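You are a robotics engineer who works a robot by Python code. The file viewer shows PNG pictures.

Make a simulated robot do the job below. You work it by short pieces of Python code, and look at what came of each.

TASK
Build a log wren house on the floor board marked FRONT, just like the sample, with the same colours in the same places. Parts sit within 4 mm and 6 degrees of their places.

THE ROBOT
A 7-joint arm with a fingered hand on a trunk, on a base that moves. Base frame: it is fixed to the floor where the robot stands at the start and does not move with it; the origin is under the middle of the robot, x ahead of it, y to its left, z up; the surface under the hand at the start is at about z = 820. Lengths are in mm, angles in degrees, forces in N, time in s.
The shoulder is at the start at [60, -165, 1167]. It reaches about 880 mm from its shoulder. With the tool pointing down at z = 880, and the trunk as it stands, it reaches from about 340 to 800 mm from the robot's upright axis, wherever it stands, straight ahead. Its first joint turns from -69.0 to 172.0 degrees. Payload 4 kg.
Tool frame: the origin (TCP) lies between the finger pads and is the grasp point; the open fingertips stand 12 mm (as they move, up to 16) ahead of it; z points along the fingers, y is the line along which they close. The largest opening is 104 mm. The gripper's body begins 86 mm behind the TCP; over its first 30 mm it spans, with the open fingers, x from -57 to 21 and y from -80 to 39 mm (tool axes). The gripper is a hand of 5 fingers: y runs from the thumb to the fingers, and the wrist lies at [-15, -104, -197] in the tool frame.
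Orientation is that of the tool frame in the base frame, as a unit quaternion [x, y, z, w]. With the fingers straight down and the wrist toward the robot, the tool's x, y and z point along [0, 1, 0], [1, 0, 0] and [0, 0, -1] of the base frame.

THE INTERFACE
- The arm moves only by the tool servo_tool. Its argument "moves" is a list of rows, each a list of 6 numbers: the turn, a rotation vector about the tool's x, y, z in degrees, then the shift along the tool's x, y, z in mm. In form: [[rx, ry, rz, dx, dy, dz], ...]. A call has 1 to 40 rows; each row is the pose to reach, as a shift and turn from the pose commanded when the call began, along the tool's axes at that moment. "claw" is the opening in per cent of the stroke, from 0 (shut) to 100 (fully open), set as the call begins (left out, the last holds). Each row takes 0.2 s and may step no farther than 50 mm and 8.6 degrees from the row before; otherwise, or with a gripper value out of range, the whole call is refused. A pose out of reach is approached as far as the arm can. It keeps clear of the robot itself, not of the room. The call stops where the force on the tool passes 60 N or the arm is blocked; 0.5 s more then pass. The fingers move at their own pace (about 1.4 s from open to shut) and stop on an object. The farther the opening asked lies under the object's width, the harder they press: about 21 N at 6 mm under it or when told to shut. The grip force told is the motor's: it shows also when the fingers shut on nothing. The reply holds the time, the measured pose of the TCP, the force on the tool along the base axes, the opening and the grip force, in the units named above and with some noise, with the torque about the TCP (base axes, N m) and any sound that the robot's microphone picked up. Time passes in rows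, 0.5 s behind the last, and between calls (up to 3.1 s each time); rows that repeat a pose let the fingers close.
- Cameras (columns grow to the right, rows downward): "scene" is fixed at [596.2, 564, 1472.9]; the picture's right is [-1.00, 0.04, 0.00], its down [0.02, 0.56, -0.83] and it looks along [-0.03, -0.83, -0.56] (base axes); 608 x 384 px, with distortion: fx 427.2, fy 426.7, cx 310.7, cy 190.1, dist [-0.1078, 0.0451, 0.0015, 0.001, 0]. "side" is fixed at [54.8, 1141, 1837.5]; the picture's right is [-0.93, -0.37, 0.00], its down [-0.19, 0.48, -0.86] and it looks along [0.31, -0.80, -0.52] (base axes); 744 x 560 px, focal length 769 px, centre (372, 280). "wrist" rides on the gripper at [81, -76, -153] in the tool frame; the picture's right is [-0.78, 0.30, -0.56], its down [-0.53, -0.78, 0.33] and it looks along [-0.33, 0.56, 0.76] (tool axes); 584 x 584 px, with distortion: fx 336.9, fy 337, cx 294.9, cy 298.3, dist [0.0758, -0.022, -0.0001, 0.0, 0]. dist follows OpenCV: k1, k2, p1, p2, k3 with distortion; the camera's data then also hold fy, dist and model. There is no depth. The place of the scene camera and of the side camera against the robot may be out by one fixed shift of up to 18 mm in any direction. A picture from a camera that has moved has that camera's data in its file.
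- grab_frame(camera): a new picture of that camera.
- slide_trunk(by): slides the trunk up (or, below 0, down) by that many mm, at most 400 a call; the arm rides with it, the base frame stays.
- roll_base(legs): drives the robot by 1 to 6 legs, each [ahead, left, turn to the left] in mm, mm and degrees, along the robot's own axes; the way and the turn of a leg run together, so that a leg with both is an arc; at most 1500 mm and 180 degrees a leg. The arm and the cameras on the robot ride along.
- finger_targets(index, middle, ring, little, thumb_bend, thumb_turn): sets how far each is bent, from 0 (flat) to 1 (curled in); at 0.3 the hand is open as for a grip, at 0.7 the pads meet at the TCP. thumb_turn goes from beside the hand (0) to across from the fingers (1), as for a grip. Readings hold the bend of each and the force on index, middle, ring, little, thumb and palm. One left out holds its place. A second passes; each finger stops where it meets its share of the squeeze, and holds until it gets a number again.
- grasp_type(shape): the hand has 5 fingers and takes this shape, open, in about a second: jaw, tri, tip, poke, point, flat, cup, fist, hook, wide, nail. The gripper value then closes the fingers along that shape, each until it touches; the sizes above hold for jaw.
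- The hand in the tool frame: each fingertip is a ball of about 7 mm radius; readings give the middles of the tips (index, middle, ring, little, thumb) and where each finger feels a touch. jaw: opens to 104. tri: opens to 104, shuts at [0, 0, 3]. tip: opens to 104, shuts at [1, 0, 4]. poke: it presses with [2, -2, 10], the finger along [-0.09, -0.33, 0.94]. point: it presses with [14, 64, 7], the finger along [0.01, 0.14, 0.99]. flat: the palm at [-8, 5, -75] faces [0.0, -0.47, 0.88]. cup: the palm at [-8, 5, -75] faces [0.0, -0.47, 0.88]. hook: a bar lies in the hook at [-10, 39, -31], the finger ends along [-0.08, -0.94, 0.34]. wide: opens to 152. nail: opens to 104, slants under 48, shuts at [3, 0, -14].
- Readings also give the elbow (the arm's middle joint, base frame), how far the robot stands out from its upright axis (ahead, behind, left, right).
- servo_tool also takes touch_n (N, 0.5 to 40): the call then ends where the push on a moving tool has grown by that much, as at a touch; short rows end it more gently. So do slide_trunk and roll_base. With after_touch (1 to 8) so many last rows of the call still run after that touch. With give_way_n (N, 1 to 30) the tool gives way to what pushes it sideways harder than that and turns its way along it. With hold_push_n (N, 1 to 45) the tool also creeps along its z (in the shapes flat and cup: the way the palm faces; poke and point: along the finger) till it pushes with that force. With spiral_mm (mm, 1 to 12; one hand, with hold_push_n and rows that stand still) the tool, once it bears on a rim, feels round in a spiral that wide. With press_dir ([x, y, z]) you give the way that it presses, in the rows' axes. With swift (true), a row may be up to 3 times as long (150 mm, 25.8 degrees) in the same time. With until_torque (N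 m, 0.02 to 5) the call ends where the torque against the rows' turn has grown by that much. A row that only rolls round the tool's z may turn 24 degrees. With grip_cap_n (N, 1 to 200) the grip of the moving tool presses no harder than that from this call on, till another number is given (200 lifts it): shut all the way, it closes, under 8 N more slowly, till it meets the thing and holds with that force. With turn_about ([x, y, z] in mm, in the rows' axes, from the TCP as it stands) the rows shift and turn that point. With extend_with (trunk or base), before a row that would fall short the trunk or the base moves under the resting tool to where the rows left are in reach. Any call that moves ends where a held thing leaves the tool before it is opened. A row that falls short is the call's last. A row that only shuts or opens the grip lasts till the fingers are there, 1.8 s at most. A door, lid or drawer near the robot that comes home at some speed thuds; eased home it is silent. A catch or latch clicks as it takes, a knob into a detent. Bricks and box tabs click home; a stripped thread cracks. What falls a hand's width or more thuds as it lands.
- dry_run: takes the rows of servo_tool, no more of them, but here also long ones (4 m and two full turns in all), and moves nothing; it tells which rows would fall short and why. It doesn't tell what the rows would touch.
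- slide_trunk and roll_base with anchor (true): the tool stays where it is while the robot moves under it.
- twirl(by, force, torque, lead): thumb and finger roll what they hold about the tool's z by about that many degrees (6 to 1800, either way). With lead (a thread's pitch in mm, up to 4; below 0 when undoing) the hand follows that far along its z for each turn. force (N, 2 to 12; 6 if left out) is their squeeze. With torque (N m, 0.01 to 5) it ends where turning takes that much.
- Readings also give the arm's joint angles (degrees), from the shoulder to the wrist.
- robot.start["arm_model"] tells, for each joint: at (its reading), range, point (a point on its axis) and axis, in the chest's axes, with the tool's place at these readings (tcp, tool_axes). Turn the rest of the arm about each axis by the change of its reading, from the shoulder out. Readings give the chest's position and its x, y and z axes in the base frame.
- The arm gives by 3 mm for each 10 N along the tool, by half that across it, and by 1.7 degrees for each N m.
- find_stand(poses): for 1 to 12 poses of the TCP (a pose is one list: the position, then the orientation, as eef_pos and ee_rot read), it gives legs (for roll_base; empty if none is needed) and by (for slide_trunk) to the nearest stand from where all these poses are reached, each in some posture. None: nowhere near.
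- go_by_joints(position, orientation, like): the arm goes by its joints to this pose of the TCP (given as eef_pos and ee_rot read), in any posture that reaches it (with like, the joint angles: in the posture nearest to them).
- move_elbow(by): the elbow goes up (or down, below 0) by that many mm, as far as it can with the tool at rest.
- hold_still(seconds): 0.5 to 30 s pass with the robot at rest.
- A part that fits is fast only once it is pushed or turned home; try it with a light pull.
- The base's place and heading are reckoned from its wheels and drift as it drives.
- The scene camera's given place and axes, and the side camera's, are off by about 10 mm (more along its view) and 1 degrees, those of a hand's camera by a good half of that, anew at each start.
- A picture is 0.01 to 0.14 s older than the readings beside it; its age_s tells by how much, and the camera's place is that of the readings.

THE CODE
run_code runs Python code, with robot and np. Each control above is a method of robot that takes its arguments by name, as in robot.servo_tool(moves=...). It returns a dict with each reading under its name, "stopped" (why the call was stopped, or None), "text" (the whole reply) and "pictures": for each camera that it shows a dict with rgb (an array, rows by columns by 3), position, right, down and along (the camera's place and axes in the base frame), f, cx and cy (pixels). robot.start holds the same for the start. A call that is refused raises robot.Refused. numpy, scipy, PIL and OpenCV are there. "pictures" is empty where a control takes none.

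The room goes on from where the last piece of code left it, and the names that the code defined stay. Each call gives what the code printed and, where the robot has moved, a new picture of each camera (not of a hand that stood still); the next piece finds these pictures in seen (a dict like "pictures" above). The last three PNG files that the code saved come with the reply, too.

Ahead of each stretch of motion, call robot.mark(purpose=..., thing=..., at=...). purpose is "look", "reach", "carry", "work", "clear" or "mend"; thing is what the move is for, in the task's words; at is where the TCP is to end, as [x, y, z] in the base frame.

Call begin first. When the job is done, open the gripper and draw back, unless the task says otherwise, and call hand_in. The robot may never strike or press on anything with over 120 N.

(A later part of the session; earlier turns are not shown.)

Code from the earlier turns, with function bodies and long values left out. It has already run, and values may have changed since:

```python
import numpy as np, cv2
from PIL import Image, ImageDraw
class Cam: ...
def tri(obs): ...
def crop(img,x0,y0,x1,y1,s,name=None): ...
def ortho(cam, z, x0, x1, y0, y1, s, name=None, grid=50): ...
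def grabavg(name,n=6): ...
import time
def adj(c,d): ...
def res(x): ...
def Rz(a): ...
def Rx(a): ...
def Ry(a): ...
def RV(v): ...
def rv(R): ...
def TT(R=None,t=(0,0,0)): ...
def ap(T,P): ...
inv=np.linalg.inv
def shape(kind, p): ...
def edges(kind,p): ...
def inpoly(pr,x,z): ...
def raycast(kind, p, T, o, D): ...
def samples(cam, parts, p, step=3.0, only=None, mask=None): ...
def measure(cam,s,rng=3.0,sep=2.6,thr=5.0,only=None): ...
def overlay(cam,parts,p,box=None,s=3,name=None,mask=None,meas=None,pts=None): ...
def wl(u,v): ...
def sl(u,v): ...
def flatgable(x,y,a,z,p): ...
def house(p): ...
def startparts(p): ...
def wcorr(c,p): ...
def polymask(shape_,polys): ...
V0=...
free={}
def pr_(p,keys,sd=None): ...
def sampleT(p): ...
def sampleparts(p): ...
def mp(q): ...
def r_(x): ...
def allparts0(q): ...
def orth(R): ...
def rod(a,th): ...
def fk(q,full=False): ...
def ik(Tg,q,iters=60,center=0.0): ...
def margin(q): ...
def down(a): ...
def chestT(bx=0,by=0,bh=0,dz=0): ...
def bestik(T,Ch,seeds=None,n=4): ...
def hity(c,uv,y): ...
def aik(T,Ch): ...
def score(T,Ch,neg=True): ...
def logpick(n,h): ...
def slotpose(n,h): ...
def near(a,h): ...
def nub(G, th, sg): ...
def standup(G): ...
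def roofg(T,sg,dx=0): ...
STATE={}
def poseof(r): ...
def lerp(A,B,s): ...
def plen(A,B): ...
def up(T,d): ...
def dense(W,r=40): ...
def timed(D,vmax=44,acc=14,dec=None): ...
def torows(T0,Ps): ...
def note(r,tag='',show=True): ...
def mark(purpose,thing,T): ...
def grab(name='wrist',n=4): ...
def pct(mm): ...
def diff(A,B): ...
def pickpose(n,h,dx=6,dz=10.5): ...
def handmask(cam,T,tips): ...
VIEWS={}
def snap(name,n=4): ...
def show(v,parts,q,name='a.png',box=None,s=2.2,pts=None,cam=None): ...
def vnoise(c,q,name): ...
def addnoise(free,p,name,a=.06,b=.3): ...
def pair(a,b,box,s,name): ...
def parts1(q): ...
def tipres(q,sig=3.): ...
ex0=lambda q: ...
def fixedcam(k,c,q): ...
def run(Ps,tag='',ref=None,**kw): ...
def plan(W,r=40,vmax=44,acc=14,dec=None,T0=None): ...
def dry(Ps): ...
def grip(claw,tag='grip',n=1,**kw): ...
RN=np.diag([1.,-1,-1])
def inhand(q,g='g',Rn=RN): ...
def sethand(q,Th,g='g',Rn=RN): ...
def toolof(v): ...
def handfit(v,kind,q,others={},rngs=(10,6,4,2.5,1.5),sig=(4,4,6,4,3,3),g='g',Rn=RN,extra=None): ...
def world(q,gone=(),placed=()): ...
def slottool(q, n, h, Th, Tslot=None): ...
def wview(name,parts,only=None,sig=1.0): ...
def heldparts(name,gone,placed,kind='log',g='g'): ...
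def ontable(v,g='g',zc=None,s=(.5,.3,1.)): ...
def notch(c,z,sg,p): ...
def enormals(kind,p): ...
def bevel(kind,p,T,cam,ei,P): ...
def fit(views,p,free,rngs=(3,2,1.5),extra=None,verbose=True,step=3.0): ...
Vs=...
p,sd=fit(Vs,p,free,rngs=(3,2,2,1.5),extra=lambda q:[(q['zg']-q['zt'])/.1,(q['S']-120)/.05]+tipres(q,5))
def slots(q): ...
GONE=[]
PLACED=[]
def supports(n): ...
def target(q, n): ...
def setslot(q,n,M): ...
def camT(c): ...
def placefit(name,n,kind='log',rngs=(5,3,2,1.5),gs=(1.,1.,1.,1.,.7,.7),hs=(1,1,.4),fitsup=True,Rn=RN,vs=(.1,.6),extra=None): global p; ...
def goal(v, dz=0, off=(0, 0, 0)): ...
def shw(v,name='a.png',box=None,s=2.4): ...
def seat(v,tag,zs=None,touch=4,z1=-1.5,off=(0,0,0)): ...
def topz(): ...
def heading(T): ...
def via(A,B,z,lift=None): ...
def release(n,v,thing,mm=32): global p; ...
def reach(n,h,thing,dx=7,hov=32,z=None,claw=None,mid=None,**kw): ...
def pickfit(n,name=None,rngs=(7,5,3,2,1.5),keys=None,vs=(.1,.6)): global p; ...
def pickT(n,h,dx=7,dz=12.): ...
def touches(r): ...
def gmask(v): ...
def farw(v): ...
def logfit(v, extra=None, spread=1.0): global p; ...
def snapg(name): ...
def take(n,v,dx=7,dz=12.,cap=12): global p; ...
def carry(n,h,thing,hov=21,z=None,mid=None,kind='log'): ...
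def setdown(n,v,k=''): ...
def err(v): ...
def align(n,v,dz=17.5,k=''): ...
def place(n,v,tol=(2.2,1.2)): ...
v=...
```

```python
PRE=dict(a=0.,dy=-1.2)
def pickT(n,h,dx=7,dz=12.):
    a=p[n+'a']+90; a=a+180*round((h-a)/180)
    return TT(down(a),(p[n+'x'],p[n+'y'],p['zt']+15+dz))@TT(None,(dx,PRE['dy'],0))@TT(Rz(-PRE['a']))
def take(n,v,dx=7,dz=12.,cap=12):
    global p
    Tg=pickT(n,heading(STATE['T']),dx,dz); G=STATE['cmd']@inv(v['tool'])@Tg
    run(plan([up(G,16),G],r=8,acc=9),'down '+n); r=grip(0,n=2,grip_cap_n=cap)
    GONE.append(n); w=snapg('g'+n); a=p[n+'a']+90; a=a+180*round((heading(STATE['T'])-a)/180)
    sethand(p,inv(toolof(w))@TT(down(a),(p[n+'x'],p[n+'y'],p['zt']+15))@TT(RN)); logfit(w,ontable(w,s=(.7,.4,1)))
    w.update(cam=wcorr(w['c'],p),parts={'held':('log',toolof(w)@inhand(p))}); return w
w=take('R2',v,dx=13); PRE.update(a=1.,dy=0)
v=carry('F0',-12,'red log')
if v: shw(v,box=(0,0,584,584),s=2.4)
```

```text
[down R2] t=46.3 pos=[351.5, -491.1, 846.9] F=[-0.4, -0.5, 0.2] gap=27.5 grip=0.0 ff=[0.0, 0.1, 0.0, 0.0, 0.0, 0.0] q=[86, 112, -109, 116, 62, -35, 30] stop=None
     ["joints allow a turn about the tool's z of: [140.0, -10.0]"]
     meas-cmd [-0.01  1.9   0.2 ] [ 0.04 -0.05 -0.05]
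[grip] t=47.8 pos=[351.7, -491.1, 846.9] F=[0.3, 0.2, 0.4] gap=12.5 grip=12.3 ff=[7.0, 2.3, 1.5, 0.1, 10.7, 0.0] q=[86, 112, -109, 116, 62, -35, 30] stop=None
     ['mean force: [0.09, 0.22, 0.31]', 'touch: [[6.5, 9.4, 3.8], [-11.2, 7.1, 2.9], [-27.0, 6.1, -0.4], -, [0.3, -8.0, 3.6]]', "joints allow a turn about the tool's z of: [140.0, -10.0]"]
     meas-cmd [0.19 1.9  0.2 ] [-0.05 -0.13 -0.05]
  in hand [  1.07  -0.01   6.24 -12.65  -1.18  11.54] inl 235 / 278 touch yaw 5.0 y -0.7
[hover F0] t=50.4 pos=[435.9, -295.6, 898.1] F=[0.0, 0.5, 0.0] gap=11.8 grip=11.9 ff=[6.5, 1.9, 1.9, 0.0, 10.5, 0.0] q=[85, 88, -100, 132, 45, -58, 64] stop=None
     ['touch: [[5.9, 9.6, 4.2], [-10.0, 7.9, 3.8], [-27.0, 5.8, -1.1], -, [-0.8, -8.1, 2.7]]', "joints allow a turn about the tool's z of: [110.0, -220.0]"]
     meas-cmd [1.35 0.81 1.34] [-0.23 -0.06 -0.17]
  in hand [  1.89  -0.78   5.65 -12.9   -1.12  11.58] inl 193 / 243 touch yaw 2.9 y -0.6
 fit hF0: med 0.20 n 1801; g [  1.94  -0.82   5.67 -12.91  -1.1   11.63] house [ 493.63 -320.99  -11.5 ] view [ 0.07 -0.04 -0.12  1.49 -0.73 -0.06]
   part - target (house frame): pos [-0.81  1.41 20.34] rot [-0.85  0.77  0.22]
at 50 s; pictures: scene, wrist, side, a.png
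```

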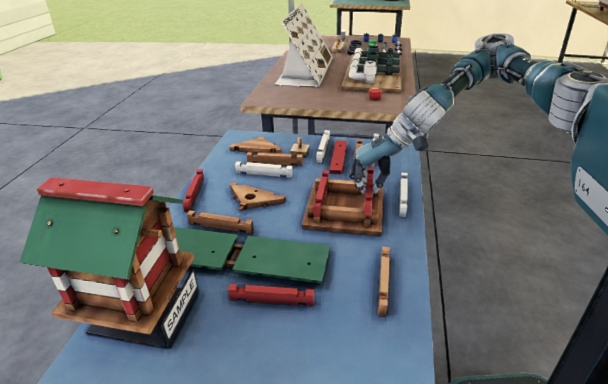

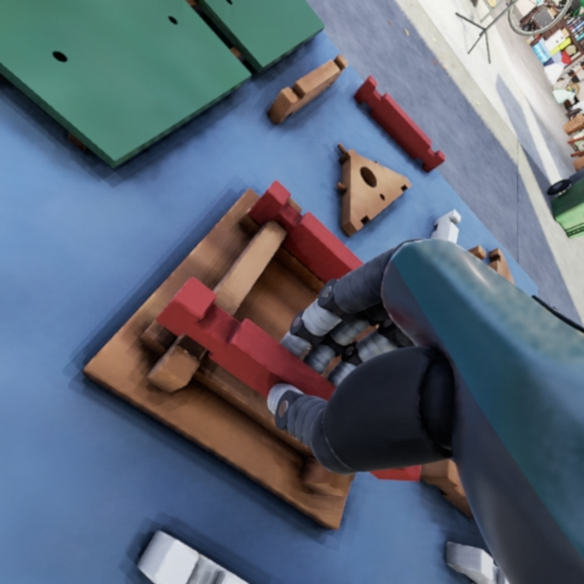

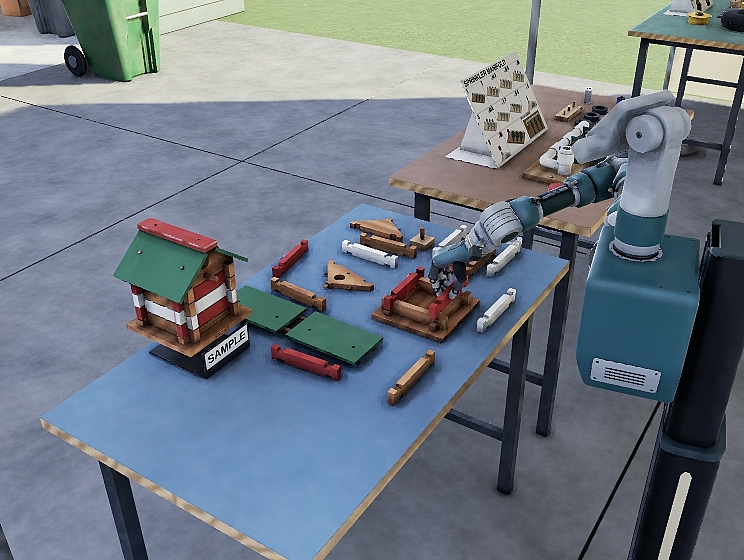

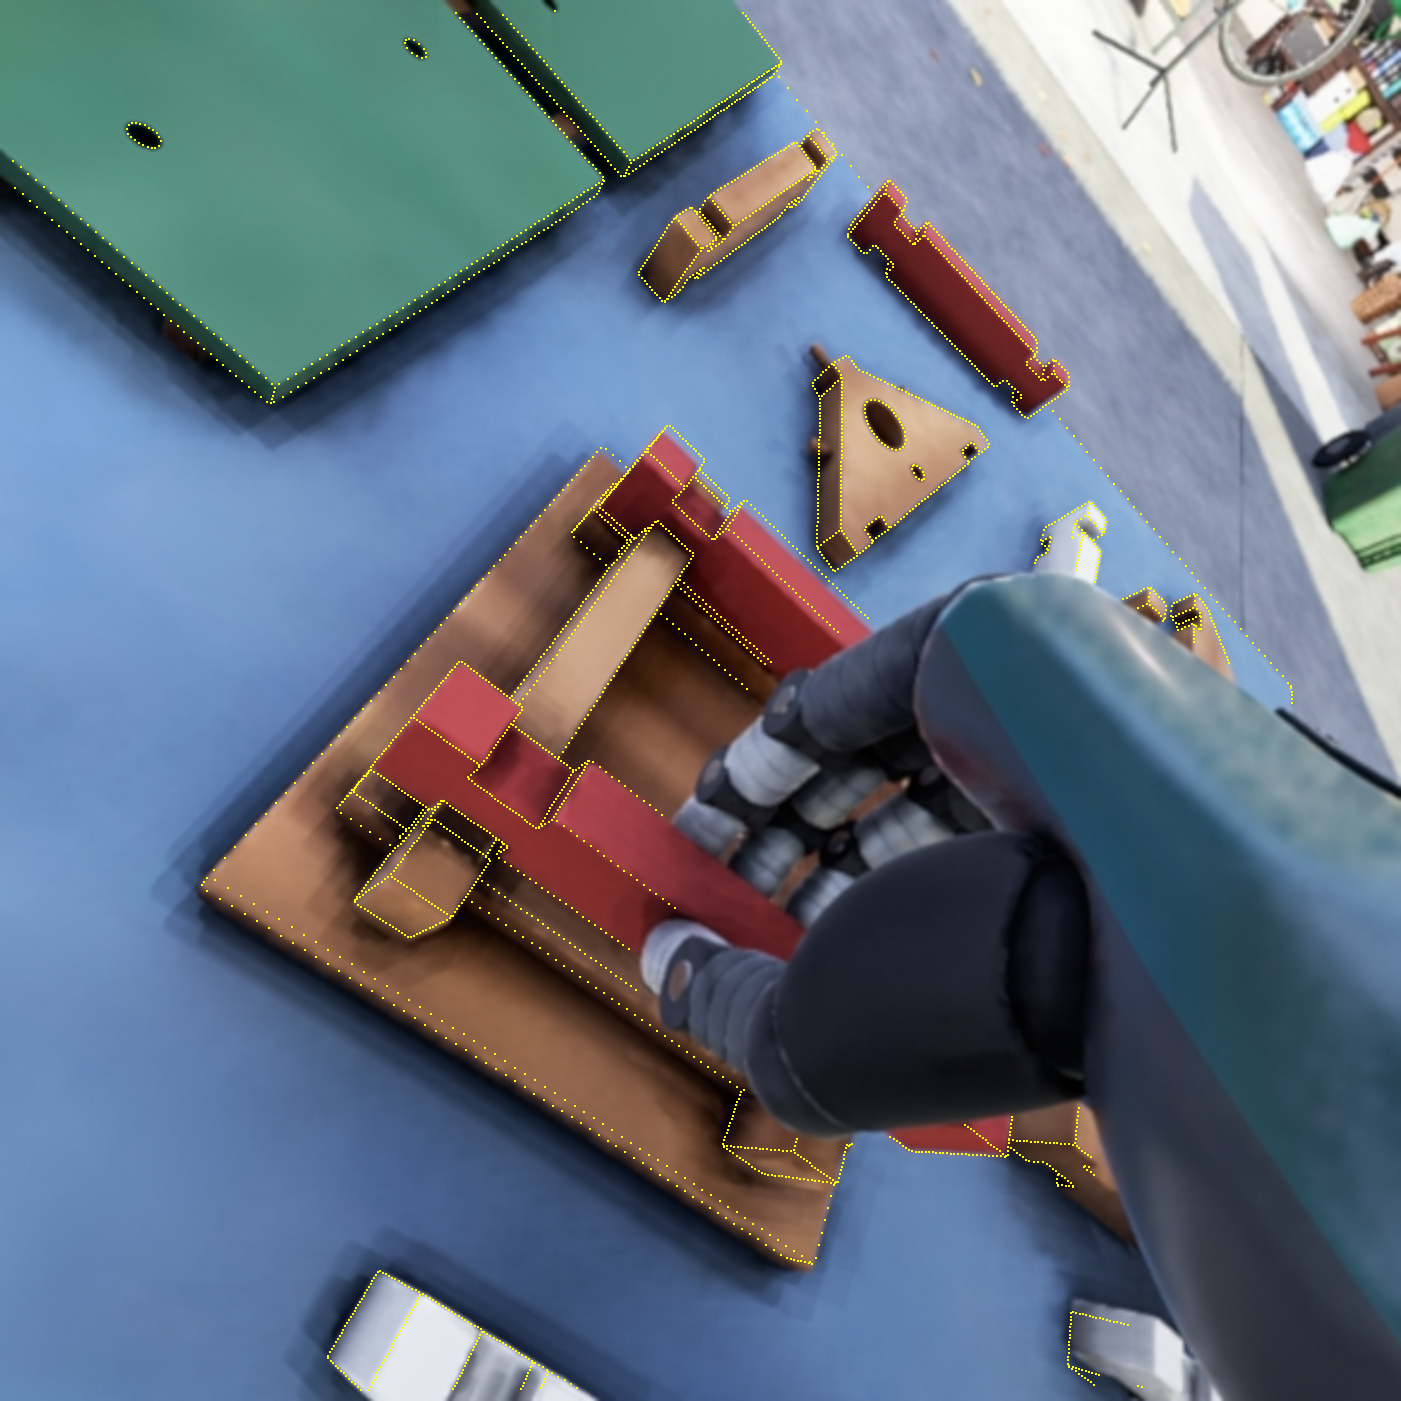

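```python
src=open('lib9.py').read()
old=src[src.index("        x=np.array([p[k] for k in keys],float); r,e=allres(x)"):src.index("        dx=np.zeros(len(x))")]
new='''        x=np.array([p[k] for k in keys],float); r,e=allres(x)
        J=np.zeros((len(r),len(x))); Je=np.zeros((len(e),len(x))); o=0; ec0={}
        for v,m in zip(views,Ms):
            if m is None: continue
            rec=Rec(p); c_=v['cam'](rec); used=set(rec.used); prt0=v['parts'](p); vres(v,m,p,ec0)
            rec=Rec(p)
            for k in set(prt0[a][0] for a in m['grp']): edges(k,rec); rec[BV[k]]
            dims=set(rec.used); used|=dims|{v.get('gb','gb')}; rec=Rec(p); v['parts'](rec); n_=len(m['f'])
            for i,k in enumerate(keys):
                if k not in used and k not in rec.used: continue
                q=dict(p); q[k]+=.01
                J[o:o+n_,i]=(vres(v,m,q,{} if k in dims else ec0)-r[o:o+n_])/.01
            o+=n_
        if extra:
            for i,k in enumerate(keys):
                q=dict(p); q[k]+=.01; Je[:,i]=(np.asarray(extra(q),float)-e)/.01
'''
src=src.replace(old,new)+'''
class Rec(dict):
    def __init__(s,d): dict.__init__(s,d); s.used=set()
    def __getitem__(s,k): s.used.add(k); return dict.__getitem__(s,k)
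    def get(s,k,d=None): s.used.add(k); return dict.get(s,k,d)
'''
open('lib9.py','w').write(src); exec(src)
pr_(p,[f'{n}_{k}' for n in PLACED for k in 'xyza'])
p.update(hx=491.25,hy=-320.4,ha=-11.43)
for n in ('L0','Rt0'):
    p[n+'_x']=0.1
for j in range(6): p[f'hF0_{j}']=0
# book-keeping of what each stored view shows
BOOK={'gB2':(['B2'],[]),'hRt0':(['B2'],[]),'lRt0':(['B2'],[]),'sRt0':(['B2'],[]),'hB0':(['B2'],['Rt0']),'hL0':(['B2','B0'],['Rt0']),'aL0':(['B2','B0'],['Rt0']),'sL0':(['B2','B0'],['Rt0']),
 'hR0':(['B2','B0'],['Rt0','L0']),'hK0':(['B2','B0','R0'],['Rt0','L0']),'sK0':(['B2','B0','R0'],['Rt0','L0']),'hR2':(['B2','B0','R0'],['Rt0','L0','K0']),'gR2':(['B2','B0','R0','R2'],['Rt0','L0','K0']),'hF0':(['B2','B0','R0','R2'],['Rt0','L0','K0'])}
def bookview(name,fr):
    v=VIEWS[name]; gone,placed=BOOK[name]; addnoise(fr,p,name,.1,.5)
    held=v.get('parts',{}).get('held') if name!='gB2' else ('log',toolof(v)@inhand(p,'f'))
    def parts(q):
        d=world(q,gone,placed)
        if held: d['held']=held
        return d
    return dict(cam=lambda q:vnoise(wcorr(v['c'],q),q,name),parts=parts,mask=v['mask'],only=[k for k in world(p,gone,placed)])
fr={k:v_ for k,v_ in free.items() if not (k[0] in 'fg' and k[1:].isdigit())}
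for k in ['B2nx','B2ny','B2na']: fr[k]=(None,3)
for n in PLACED:
    for k,s in zip('xyaz',(.5,.5,.4,1)): fr[f'{n}_{k}']=(0,s)
Vg=V0+Vs[3:5]+[bookview(n,fr) for n in BOOK if n not in('lRt0','aL0','gB2')]
t=time.time(); p,sd=fit(Vg,p,fr,rngs=(2.5,2,1.5),step=4,extra=lambda q:[(q['zg']-q['zt'])/.1,(q['S']-120)/.05]); print(time.time()-t)
pr_(p,'bv bvf bvc bvr bvg gb L W H nw nd sH fL fW fT zt hx hy ha ge gn gh eh er ph pr rh hr zr'.split()+[f'wrist{j}' for j in range(6)],sd)
pr_(p,[f'{n}_{k}' for n in PLACED for k in 'xyza'])
print(np.array([[p[f'{n}_{j}'] for j in range(6)] for n in BOOK]))
```

```text
Rt0_x=0.17, Rt0_y=-0.68, Rt0_z=0.81, Rt0_a=-0.23, L0_x=-0.07, L0_y=-0.76, L0_z=0.69, L0_a=-0.04, K0_x=1.12, K0_y=-1.03, K0_z=0.57, K0_a=0.17
rng 2.5 n 16782 med 0.206
rng 2 n 16694 med 0.196
rng 1.5 n 16487 med 0.182
12.576846599578857
bv=0.71±0.12, bvf=0.43±0.25, bvc=0.46±0.21, bvr=0.59±0.17, bvg=0.14±0.31, gb=-0.48±0.05, L=167.48±0.11, W=15.79±0.05, H=30.17±0.10, nw=17.28±0.09, nd=7.49±0.07, sH=15.68±0.14, fL=189.89±0.14, fW=189.64±0.15, fT=12.85±0.15, zt=821.41±1.52, hx=490.89±0.19, hy=-319.92±0.23, ha=-11.28±0.05, ge=13.12±0.27, gn=16.00±0.97, gh=80.32±0.29, eh=41.50±0.46, er=14.60±0.34, ph=12.47±0.48, pr=4.51±0.36, rh=10.85±0.22, hr=3.81±0.13, zr=833.08±1.52, wrist0=0.40±0.03, wrist1=-0.02±0.02, wrist2=-0.83±0.04, wrist3=1.08±0.87, wrist4=-4.05±0.54, wrist5=8.56±1.16
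Rt0_x=0.16, Rt0_y=-0.58, Rt0_z=0.79, Rt0_a=-0.10, L0_x=0.06, L0_y=-0.74, L0_z=0.30, L0_a=-0.02, K0_x=0.26, K0_y=-0.82, K0_z=0.61, K0_a=0.46
[[ 0.    0.    0.    0.    0.    0.  ]
 [ 0.04 -0.04  0.02 -0.    0.16  0.16]
 [-0.02  0.07 -0.09 -0.32 -0.   -0.61]
 [-0.01 -0.02 -0.02  0.01 -0.63  0.42]
 [ 0.01 -0.01 -0.06 -0.38 -0.09  0.16]
 [ 0.01 -0.01 -0.01 -0.    0.2  -0.32]
 [ 0.02  0.04 -0.06  0.15  0.27 -0.06]
 [ 0.09  0.03 -0.1   0.06  0.25 -0.71]
 [-0.01 -0.03 -0.05  0.4  -0.02 -0.11]
 [ 0.05  0.09 -0.05 -0.51  0.04 -0.94]
 [ 0.05  0.03 -0.08  0.14  0.66 -0.17]
 [-0.01 -0.03 -0.11  0.47 -0.18  0.48]
 [-0.05 -0.06 -0.    0.39 -0.14 -0.55]
 [ 0.04 -0.01 -0.08  0.4  -0.55  0.67]]
at 50 s; pictures: none, as the robot has not moved
```

```python
src=open('lib10.py').read()
src=src.replace("rngs=(5,3,2,1.5),gs=(1.,1.,1.,1.,.7,.7),hs=(1,1,.4)","rngs=(3,2.5,2,1.5),gs=(1.,1.,1.,1.,.7,.7),hs=(.3,.3,.1)").replace("GONE=[]; PLACED=[]\n","")
src=src.replace("    p,sd=fit([dict(cam=cam,parts=parts,mask=v['mask'])],p,fr,rngs=rngs,verbose=False,step=2.5,extra=extra)",
"    p,sd=fit([dict(cam=cam,parts=parts,mask=v['mask'],only=list(world(p,GONE,PLACED)))],p,{k:a for k,a in fr.items() if k.startswith(name+'_')},rngs=(4,3),verbose=False,step=2.5)\n    p,sd=fit([dict(cam=cam,parts=parts,mask=v['mask'])],p,fr,rngs=rngs,verbose=False,step=2.5,extra=extra)\n    _,s2=fit([dict(cam=cam,parts=parts,mask=v['mask'],only=['floor','sillF','sillB']+PLACED)],p,{'hx':(None,.001)},rngs=(2,),verbose=False,step=2.5); v['hin']=s2['inl']/max(s2['n'],1); BOOK[name]=(list(GONE),list(PLACED))")
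src=src.replace("""n {sd["n"]}; g'""","""n {sd["n"]} house-inl {v["hin"]:.2f}; g'""")
open('lib10.py','w').write(src); exec(src)
src=open('lib11.py').read()
i=src.index('def pickfit'); j=src.index('def take')
s2=src[i:j].replace("(.7,.7,.3)","(.3,.3,.1)").replace("    p,sd=fit([dict(cam=cam,parts=parts,mask=v['mask'])],p,fr,rngs=rngs,verbose=False,step=2.5)",
"    p,sd=fit([dict(cam=cam,parts=parts,mask=v['mask'])],p,{k:a for k,a in fr.items() if k.startswith(name+'_')},rngs=(4,3),verbose=False,step=2.5)\n    p,sd=fit([dict(cam=cam,parts=parts,mask=v['mask'])],p,fr,rngs=rngs,verbose=False,step=2.5); BOOK[name]=(list(GONE),list(PLACED))").replace("rngs=(7,5,3,2,1.5)","rngs=(3.5,2.5,2,1.5)")
exec(s2); open('lib13.py','w').write(s2)
src=open('lib12.py').read(); i=src.index('def carry'); j=src.index('def setdown'); exec(src[i:j].replace("rngs=(5,3,2,1.5),",""))
v=placefit('hF0','F0'); shw(v,'b.png',box=(60,150,460,550),s=3)
if v['hin']>.6:
    v=place('F0',v); shw(v,box=(60,150,460,550),s=3)
```

```text
fit hF0: med 0.22 n 1967 house-inl 0.74; g [  2.14  -0.83   5.54 -12.5   -0.62  11.34] house [ 490.9  -319.92  -11.27] view [ 0.03 -0.   -0.06  0.73 -0.67  0.51]
   part - target (house frame): pos [ 1.54  1.39 20.18] rot [-0.92  1.    0.29]
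[seat F0] t=52.8 pos=[434.0, -297.0, 878.6] F=[-0.3, -0.3, 0.3] gap=12.1 grip=11.6 ff=[6.9, 1.6, 1.5, 0.0, 10.1, 0.0] q=[82, 88, -102, 132, 40, -54, 68] stop=stopped in row 7: the force on the tool changed by as much as was asked; the commanded pose now lies on the row's line, as far along as the tool got
     ['touch: [[6.2, 9.1, 3.9], [-10.1, 7.5, 2.8], [-26.9, 5.9, -0.3], -, [0.9, -7.5, 2.5]]', "joints allow a turn about the tool's z of: [110.0, -220.0]", "stopped in row 7: the force on the tool changed by as much as was asked; the commanded pose now lies on the row's line, as far along as the tool got"]
 fit sF0: med 0.19 n 1839 house-inl 0.80; g [  1.67  -1.51   5.42 -12.86  -0.72  11.03] house [ 490.79 -319.97  -11.25] view [ 0.02 -0.01 -0.11  0.35  0.07  0.27]
   part - target (house frame): pos [ 0.1  -0.25  0.38] rot [-0.34 -0.26 -0.08]
SEATED
at 53 s; pictures: scene, wrist, side, b.png, a.png
```

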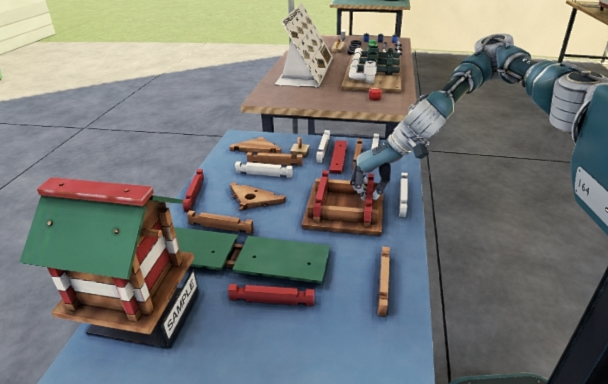

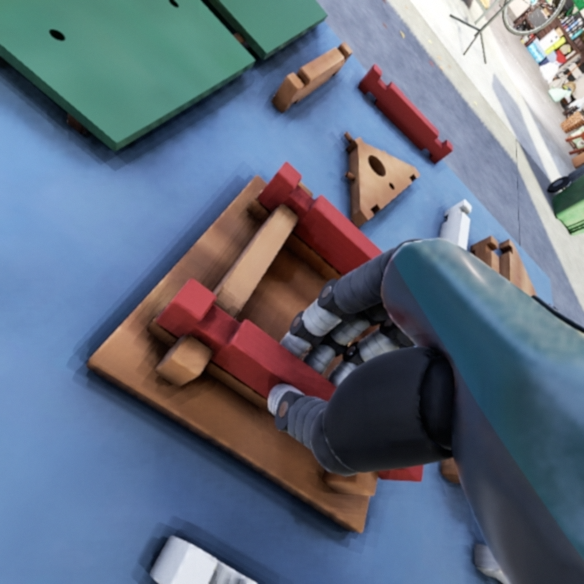

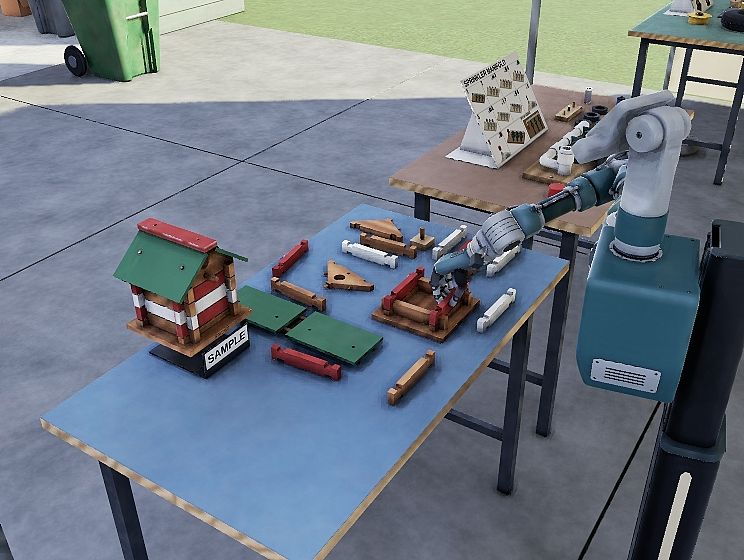

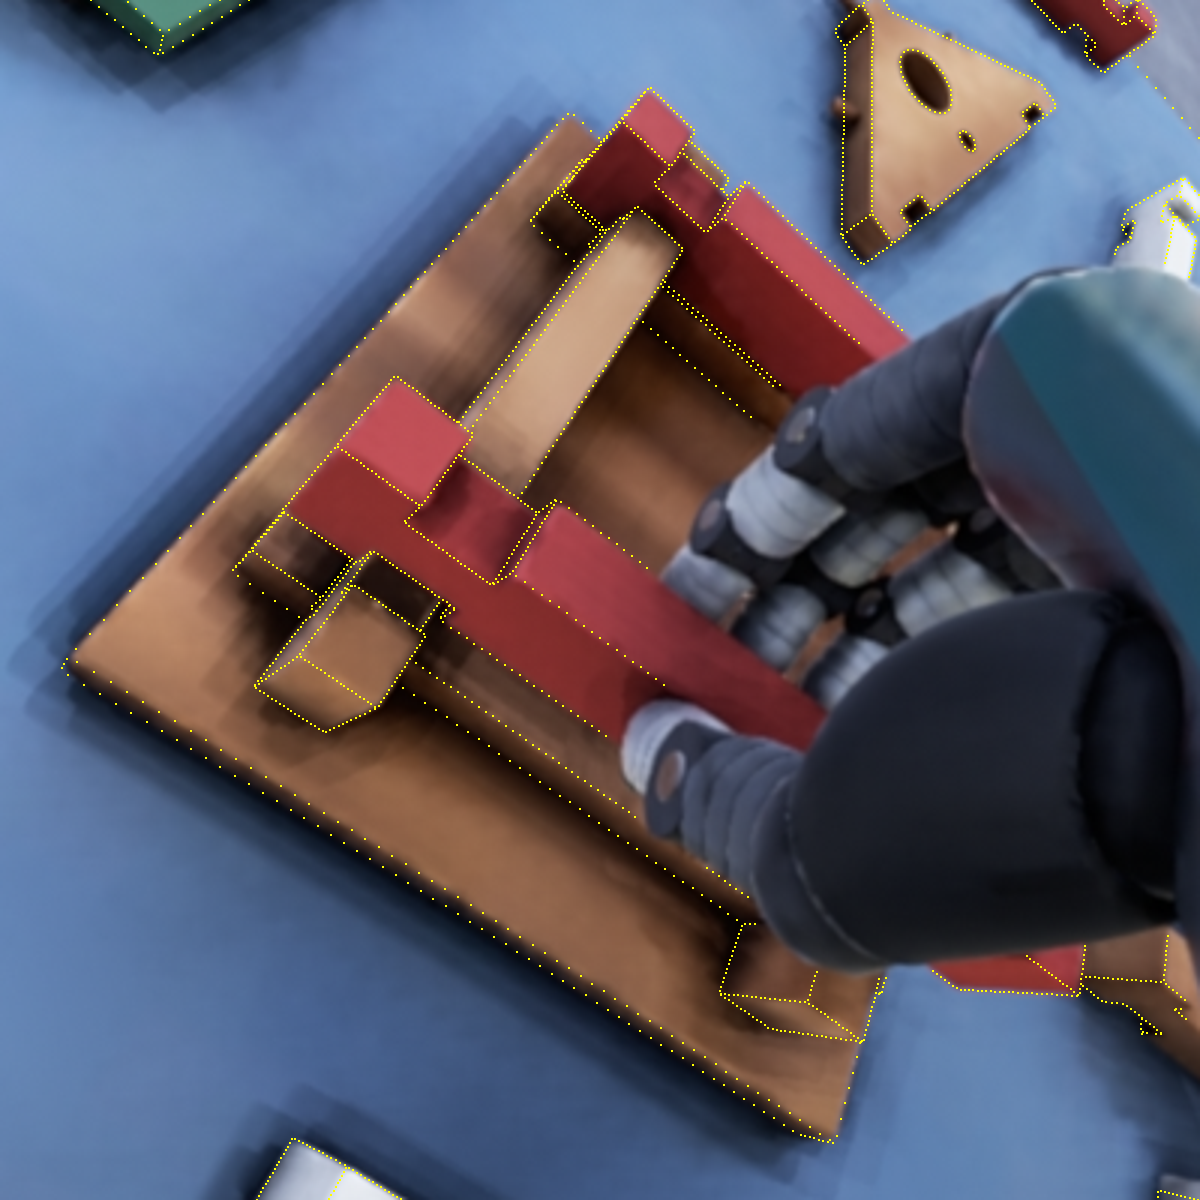

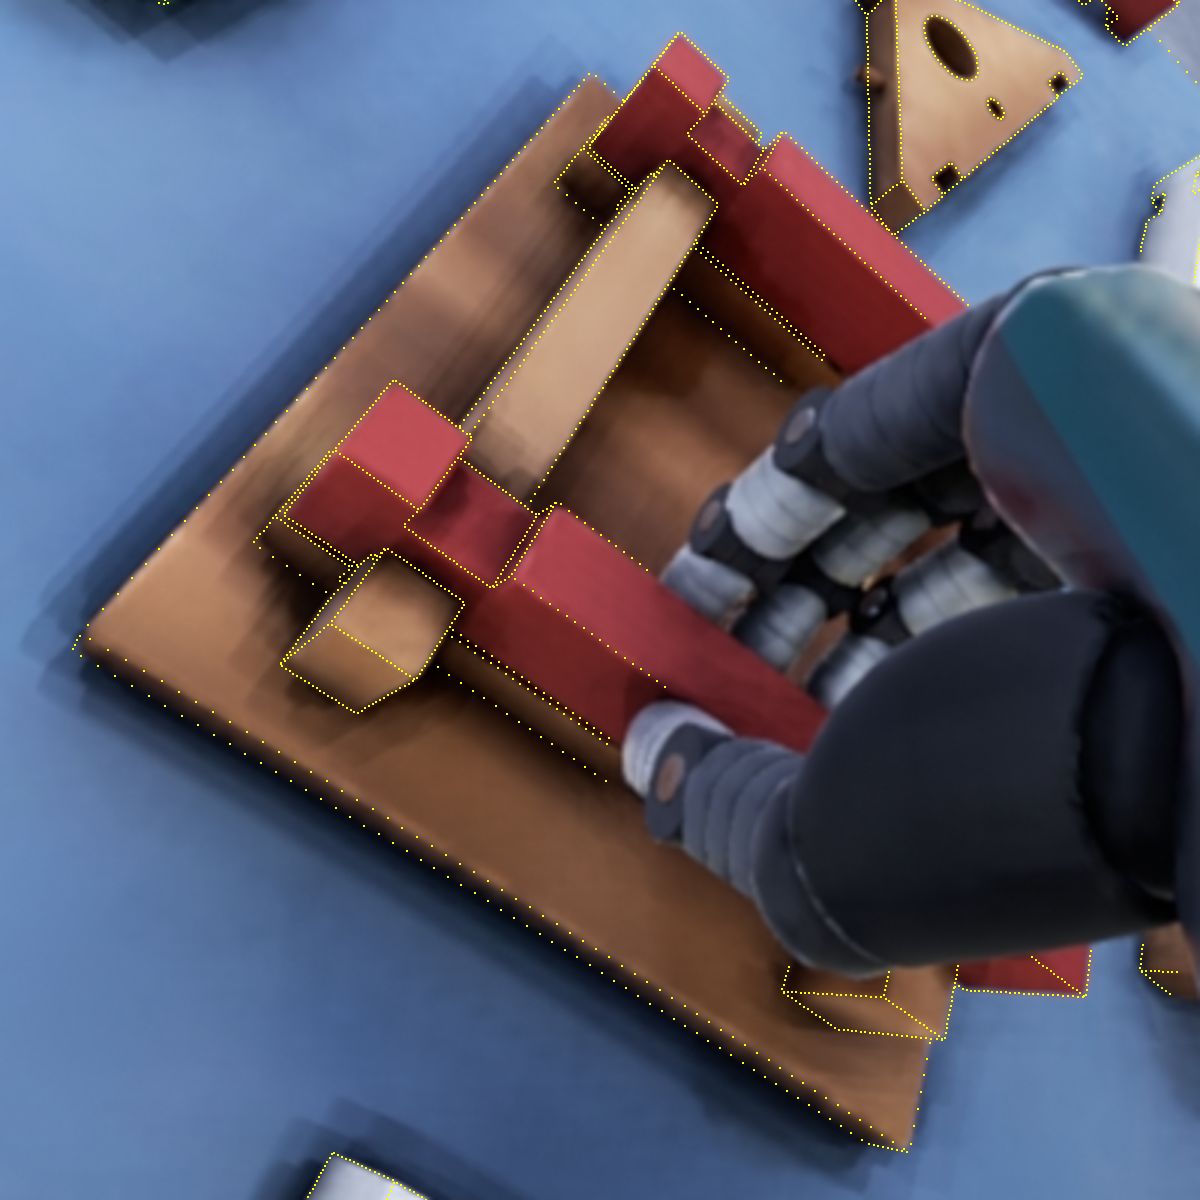

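```python
def facecrop(cam,T,sg,s=5):
    Y=np.linspace(95,-95,190*s)*sg; Z=np.linspace(12,-22,34*s)
    P=np.stack([np.full((len(Z),len(Y)),-95.*sg),Y[None]+0*Z[:,None],Z[:,None]+0*Y[None]],-1); uv=cam.proj(ap(T,P)).astype(np.float32)
    return cv2.remap(np.clip(cam.img*1.5,0,255).astype(np.uint8),uv[...,0],uv[...,1],cv2.INTER_CUBIC)
rows=[facecrop(wcorr(VIEWS[n]['c'],p),house(p),1) for n in ['hB2b','gB2','hR2','gR2','hF0','sF0']]+[facecrop(V0[1]['cam'](p),house(p),1),facecrop(V0[1]['cam'](p),sampleT(p),1)]
Image.fromarray(np.concatenate(rows)).save('a.png')
Tg=pickT('W1',-14); Th=up(Tg,32)
print(dry(plan(via(STATE['cmd'],Th,topz()+32))+plan([Tg],T0=Th)))
print(score(Tg,chestT()),score(up(Tg,70),chestT()))
```

```text
every row is in reach
fingertips at the last pose, as now bent (base frame): [[346.0, -351.0, 844.0], [343.0, -367.0, 844.0], [337.0, -384.0, 848.0], [333.0, -398.0, 860.0], [320.0, -351.0, 846.0]]
(np.float64(6.222021789835253), array([  2.93, 113.31, -49.73, 137.78,  10.3 , -35.99, 105.44])) (np.float64(1.8398139194530359), array([  0.1 , 132.53, -43.7 , 142.16,  10.69, -25.94, 118.89]))
at 53 s; pictures: scene, wrist, side, a.png
```

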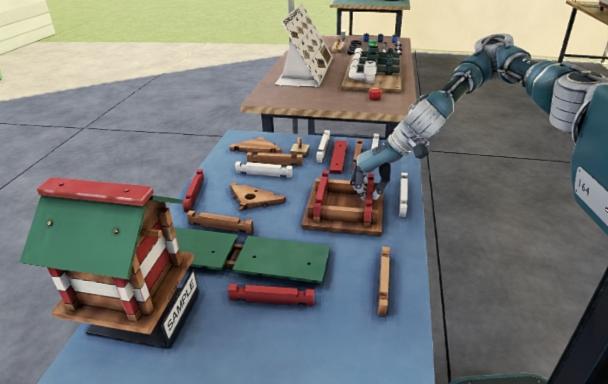

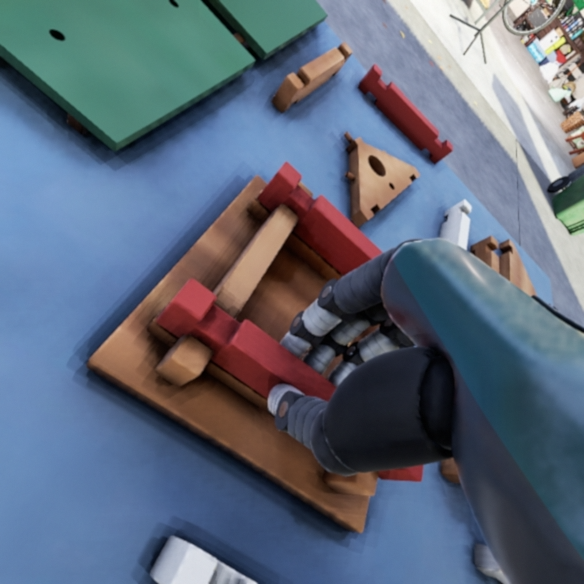

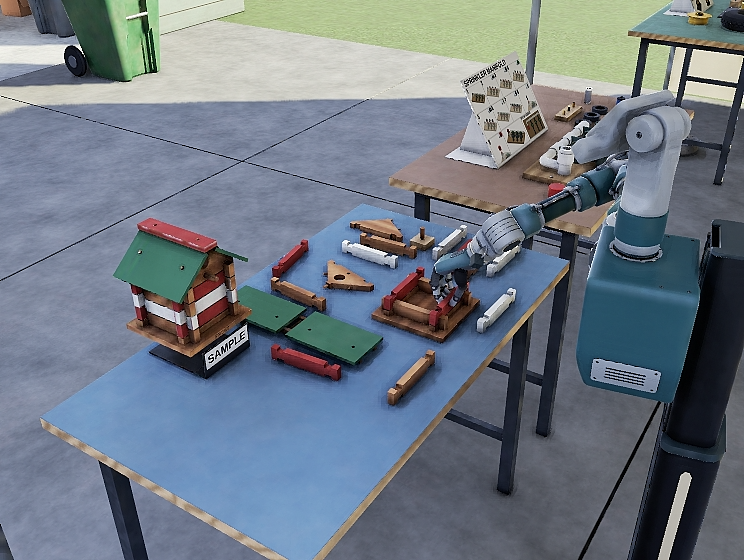

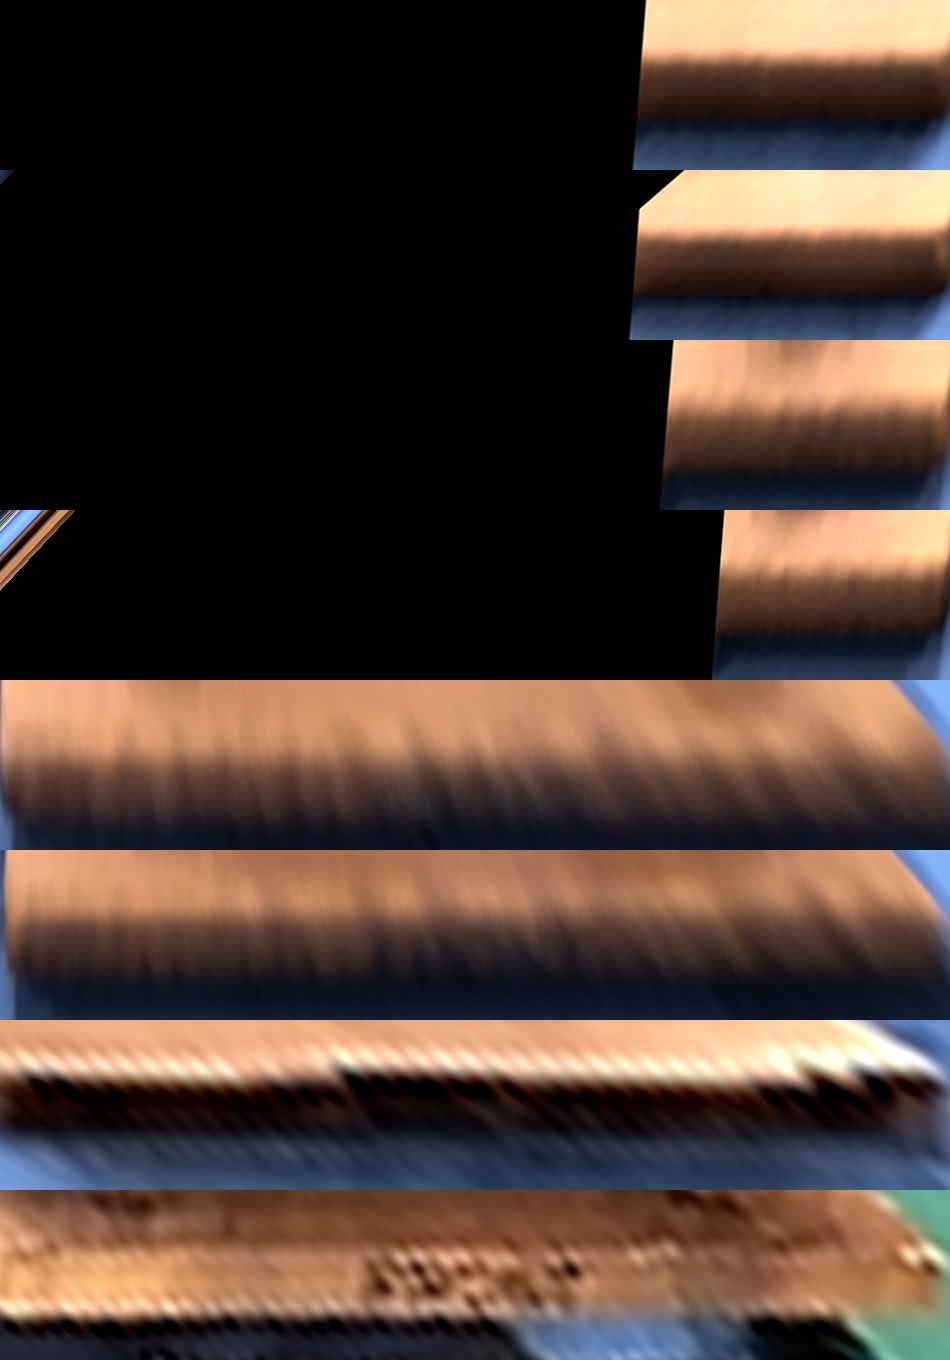

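```python
release('F0',v,'red log',32)
v=reach('W1',-14,'white log')
if v: shw(v); Image.fromarray(facecrop(v['cam'],house(p),1)).save('b.png')
```

```text
[open] t=54.1 pos=[433.5, -297.5, 878.0] F=[-0.3, 0.1, 0.0] gap=31.7 grip=0.1 ff=[0.1, 0.1, 0.0, 0.0, 0.0, 0.0] q=[82, 88, -102, 132, 39, -54, 68] stop=None
     ['mean force: [0.33, 0.25, 0.11]', "joints allow a turn about the tool's z of: [110.0, -220.0]"]
     meas-cmd [-0.5 -0.5 -0.6] [-0. -0. -0.]
[hover W1] t=55.9 pos=[332.1, -353.4, 879.7] F=[0.2, -0.9, 0.6] gap=32.3 grip=0.0 ff=[0.0, 0.1, 0.1, 0.1, 0.1, 0.1] q=[82, 110, -107, 141, 38, -50, 62] stop=None
     ["joints allow a turn about the tool's z of: [20.0, -30.0]"]
     meas-cmd [-0.7   0.37 -0.71] [-0.29 -0.38  0.46]
 fit hW1: med 0.25; W1 moved by [-0.32  0.26  0.01] inliers 209 / 249 house [ 490.55 -319.92  -11.24] view [ 0.03 -0.02 -0.04  1.27 -0.13  0.52]
at 56 s; pictures: scene, wrist, side, a.png, b.png
```

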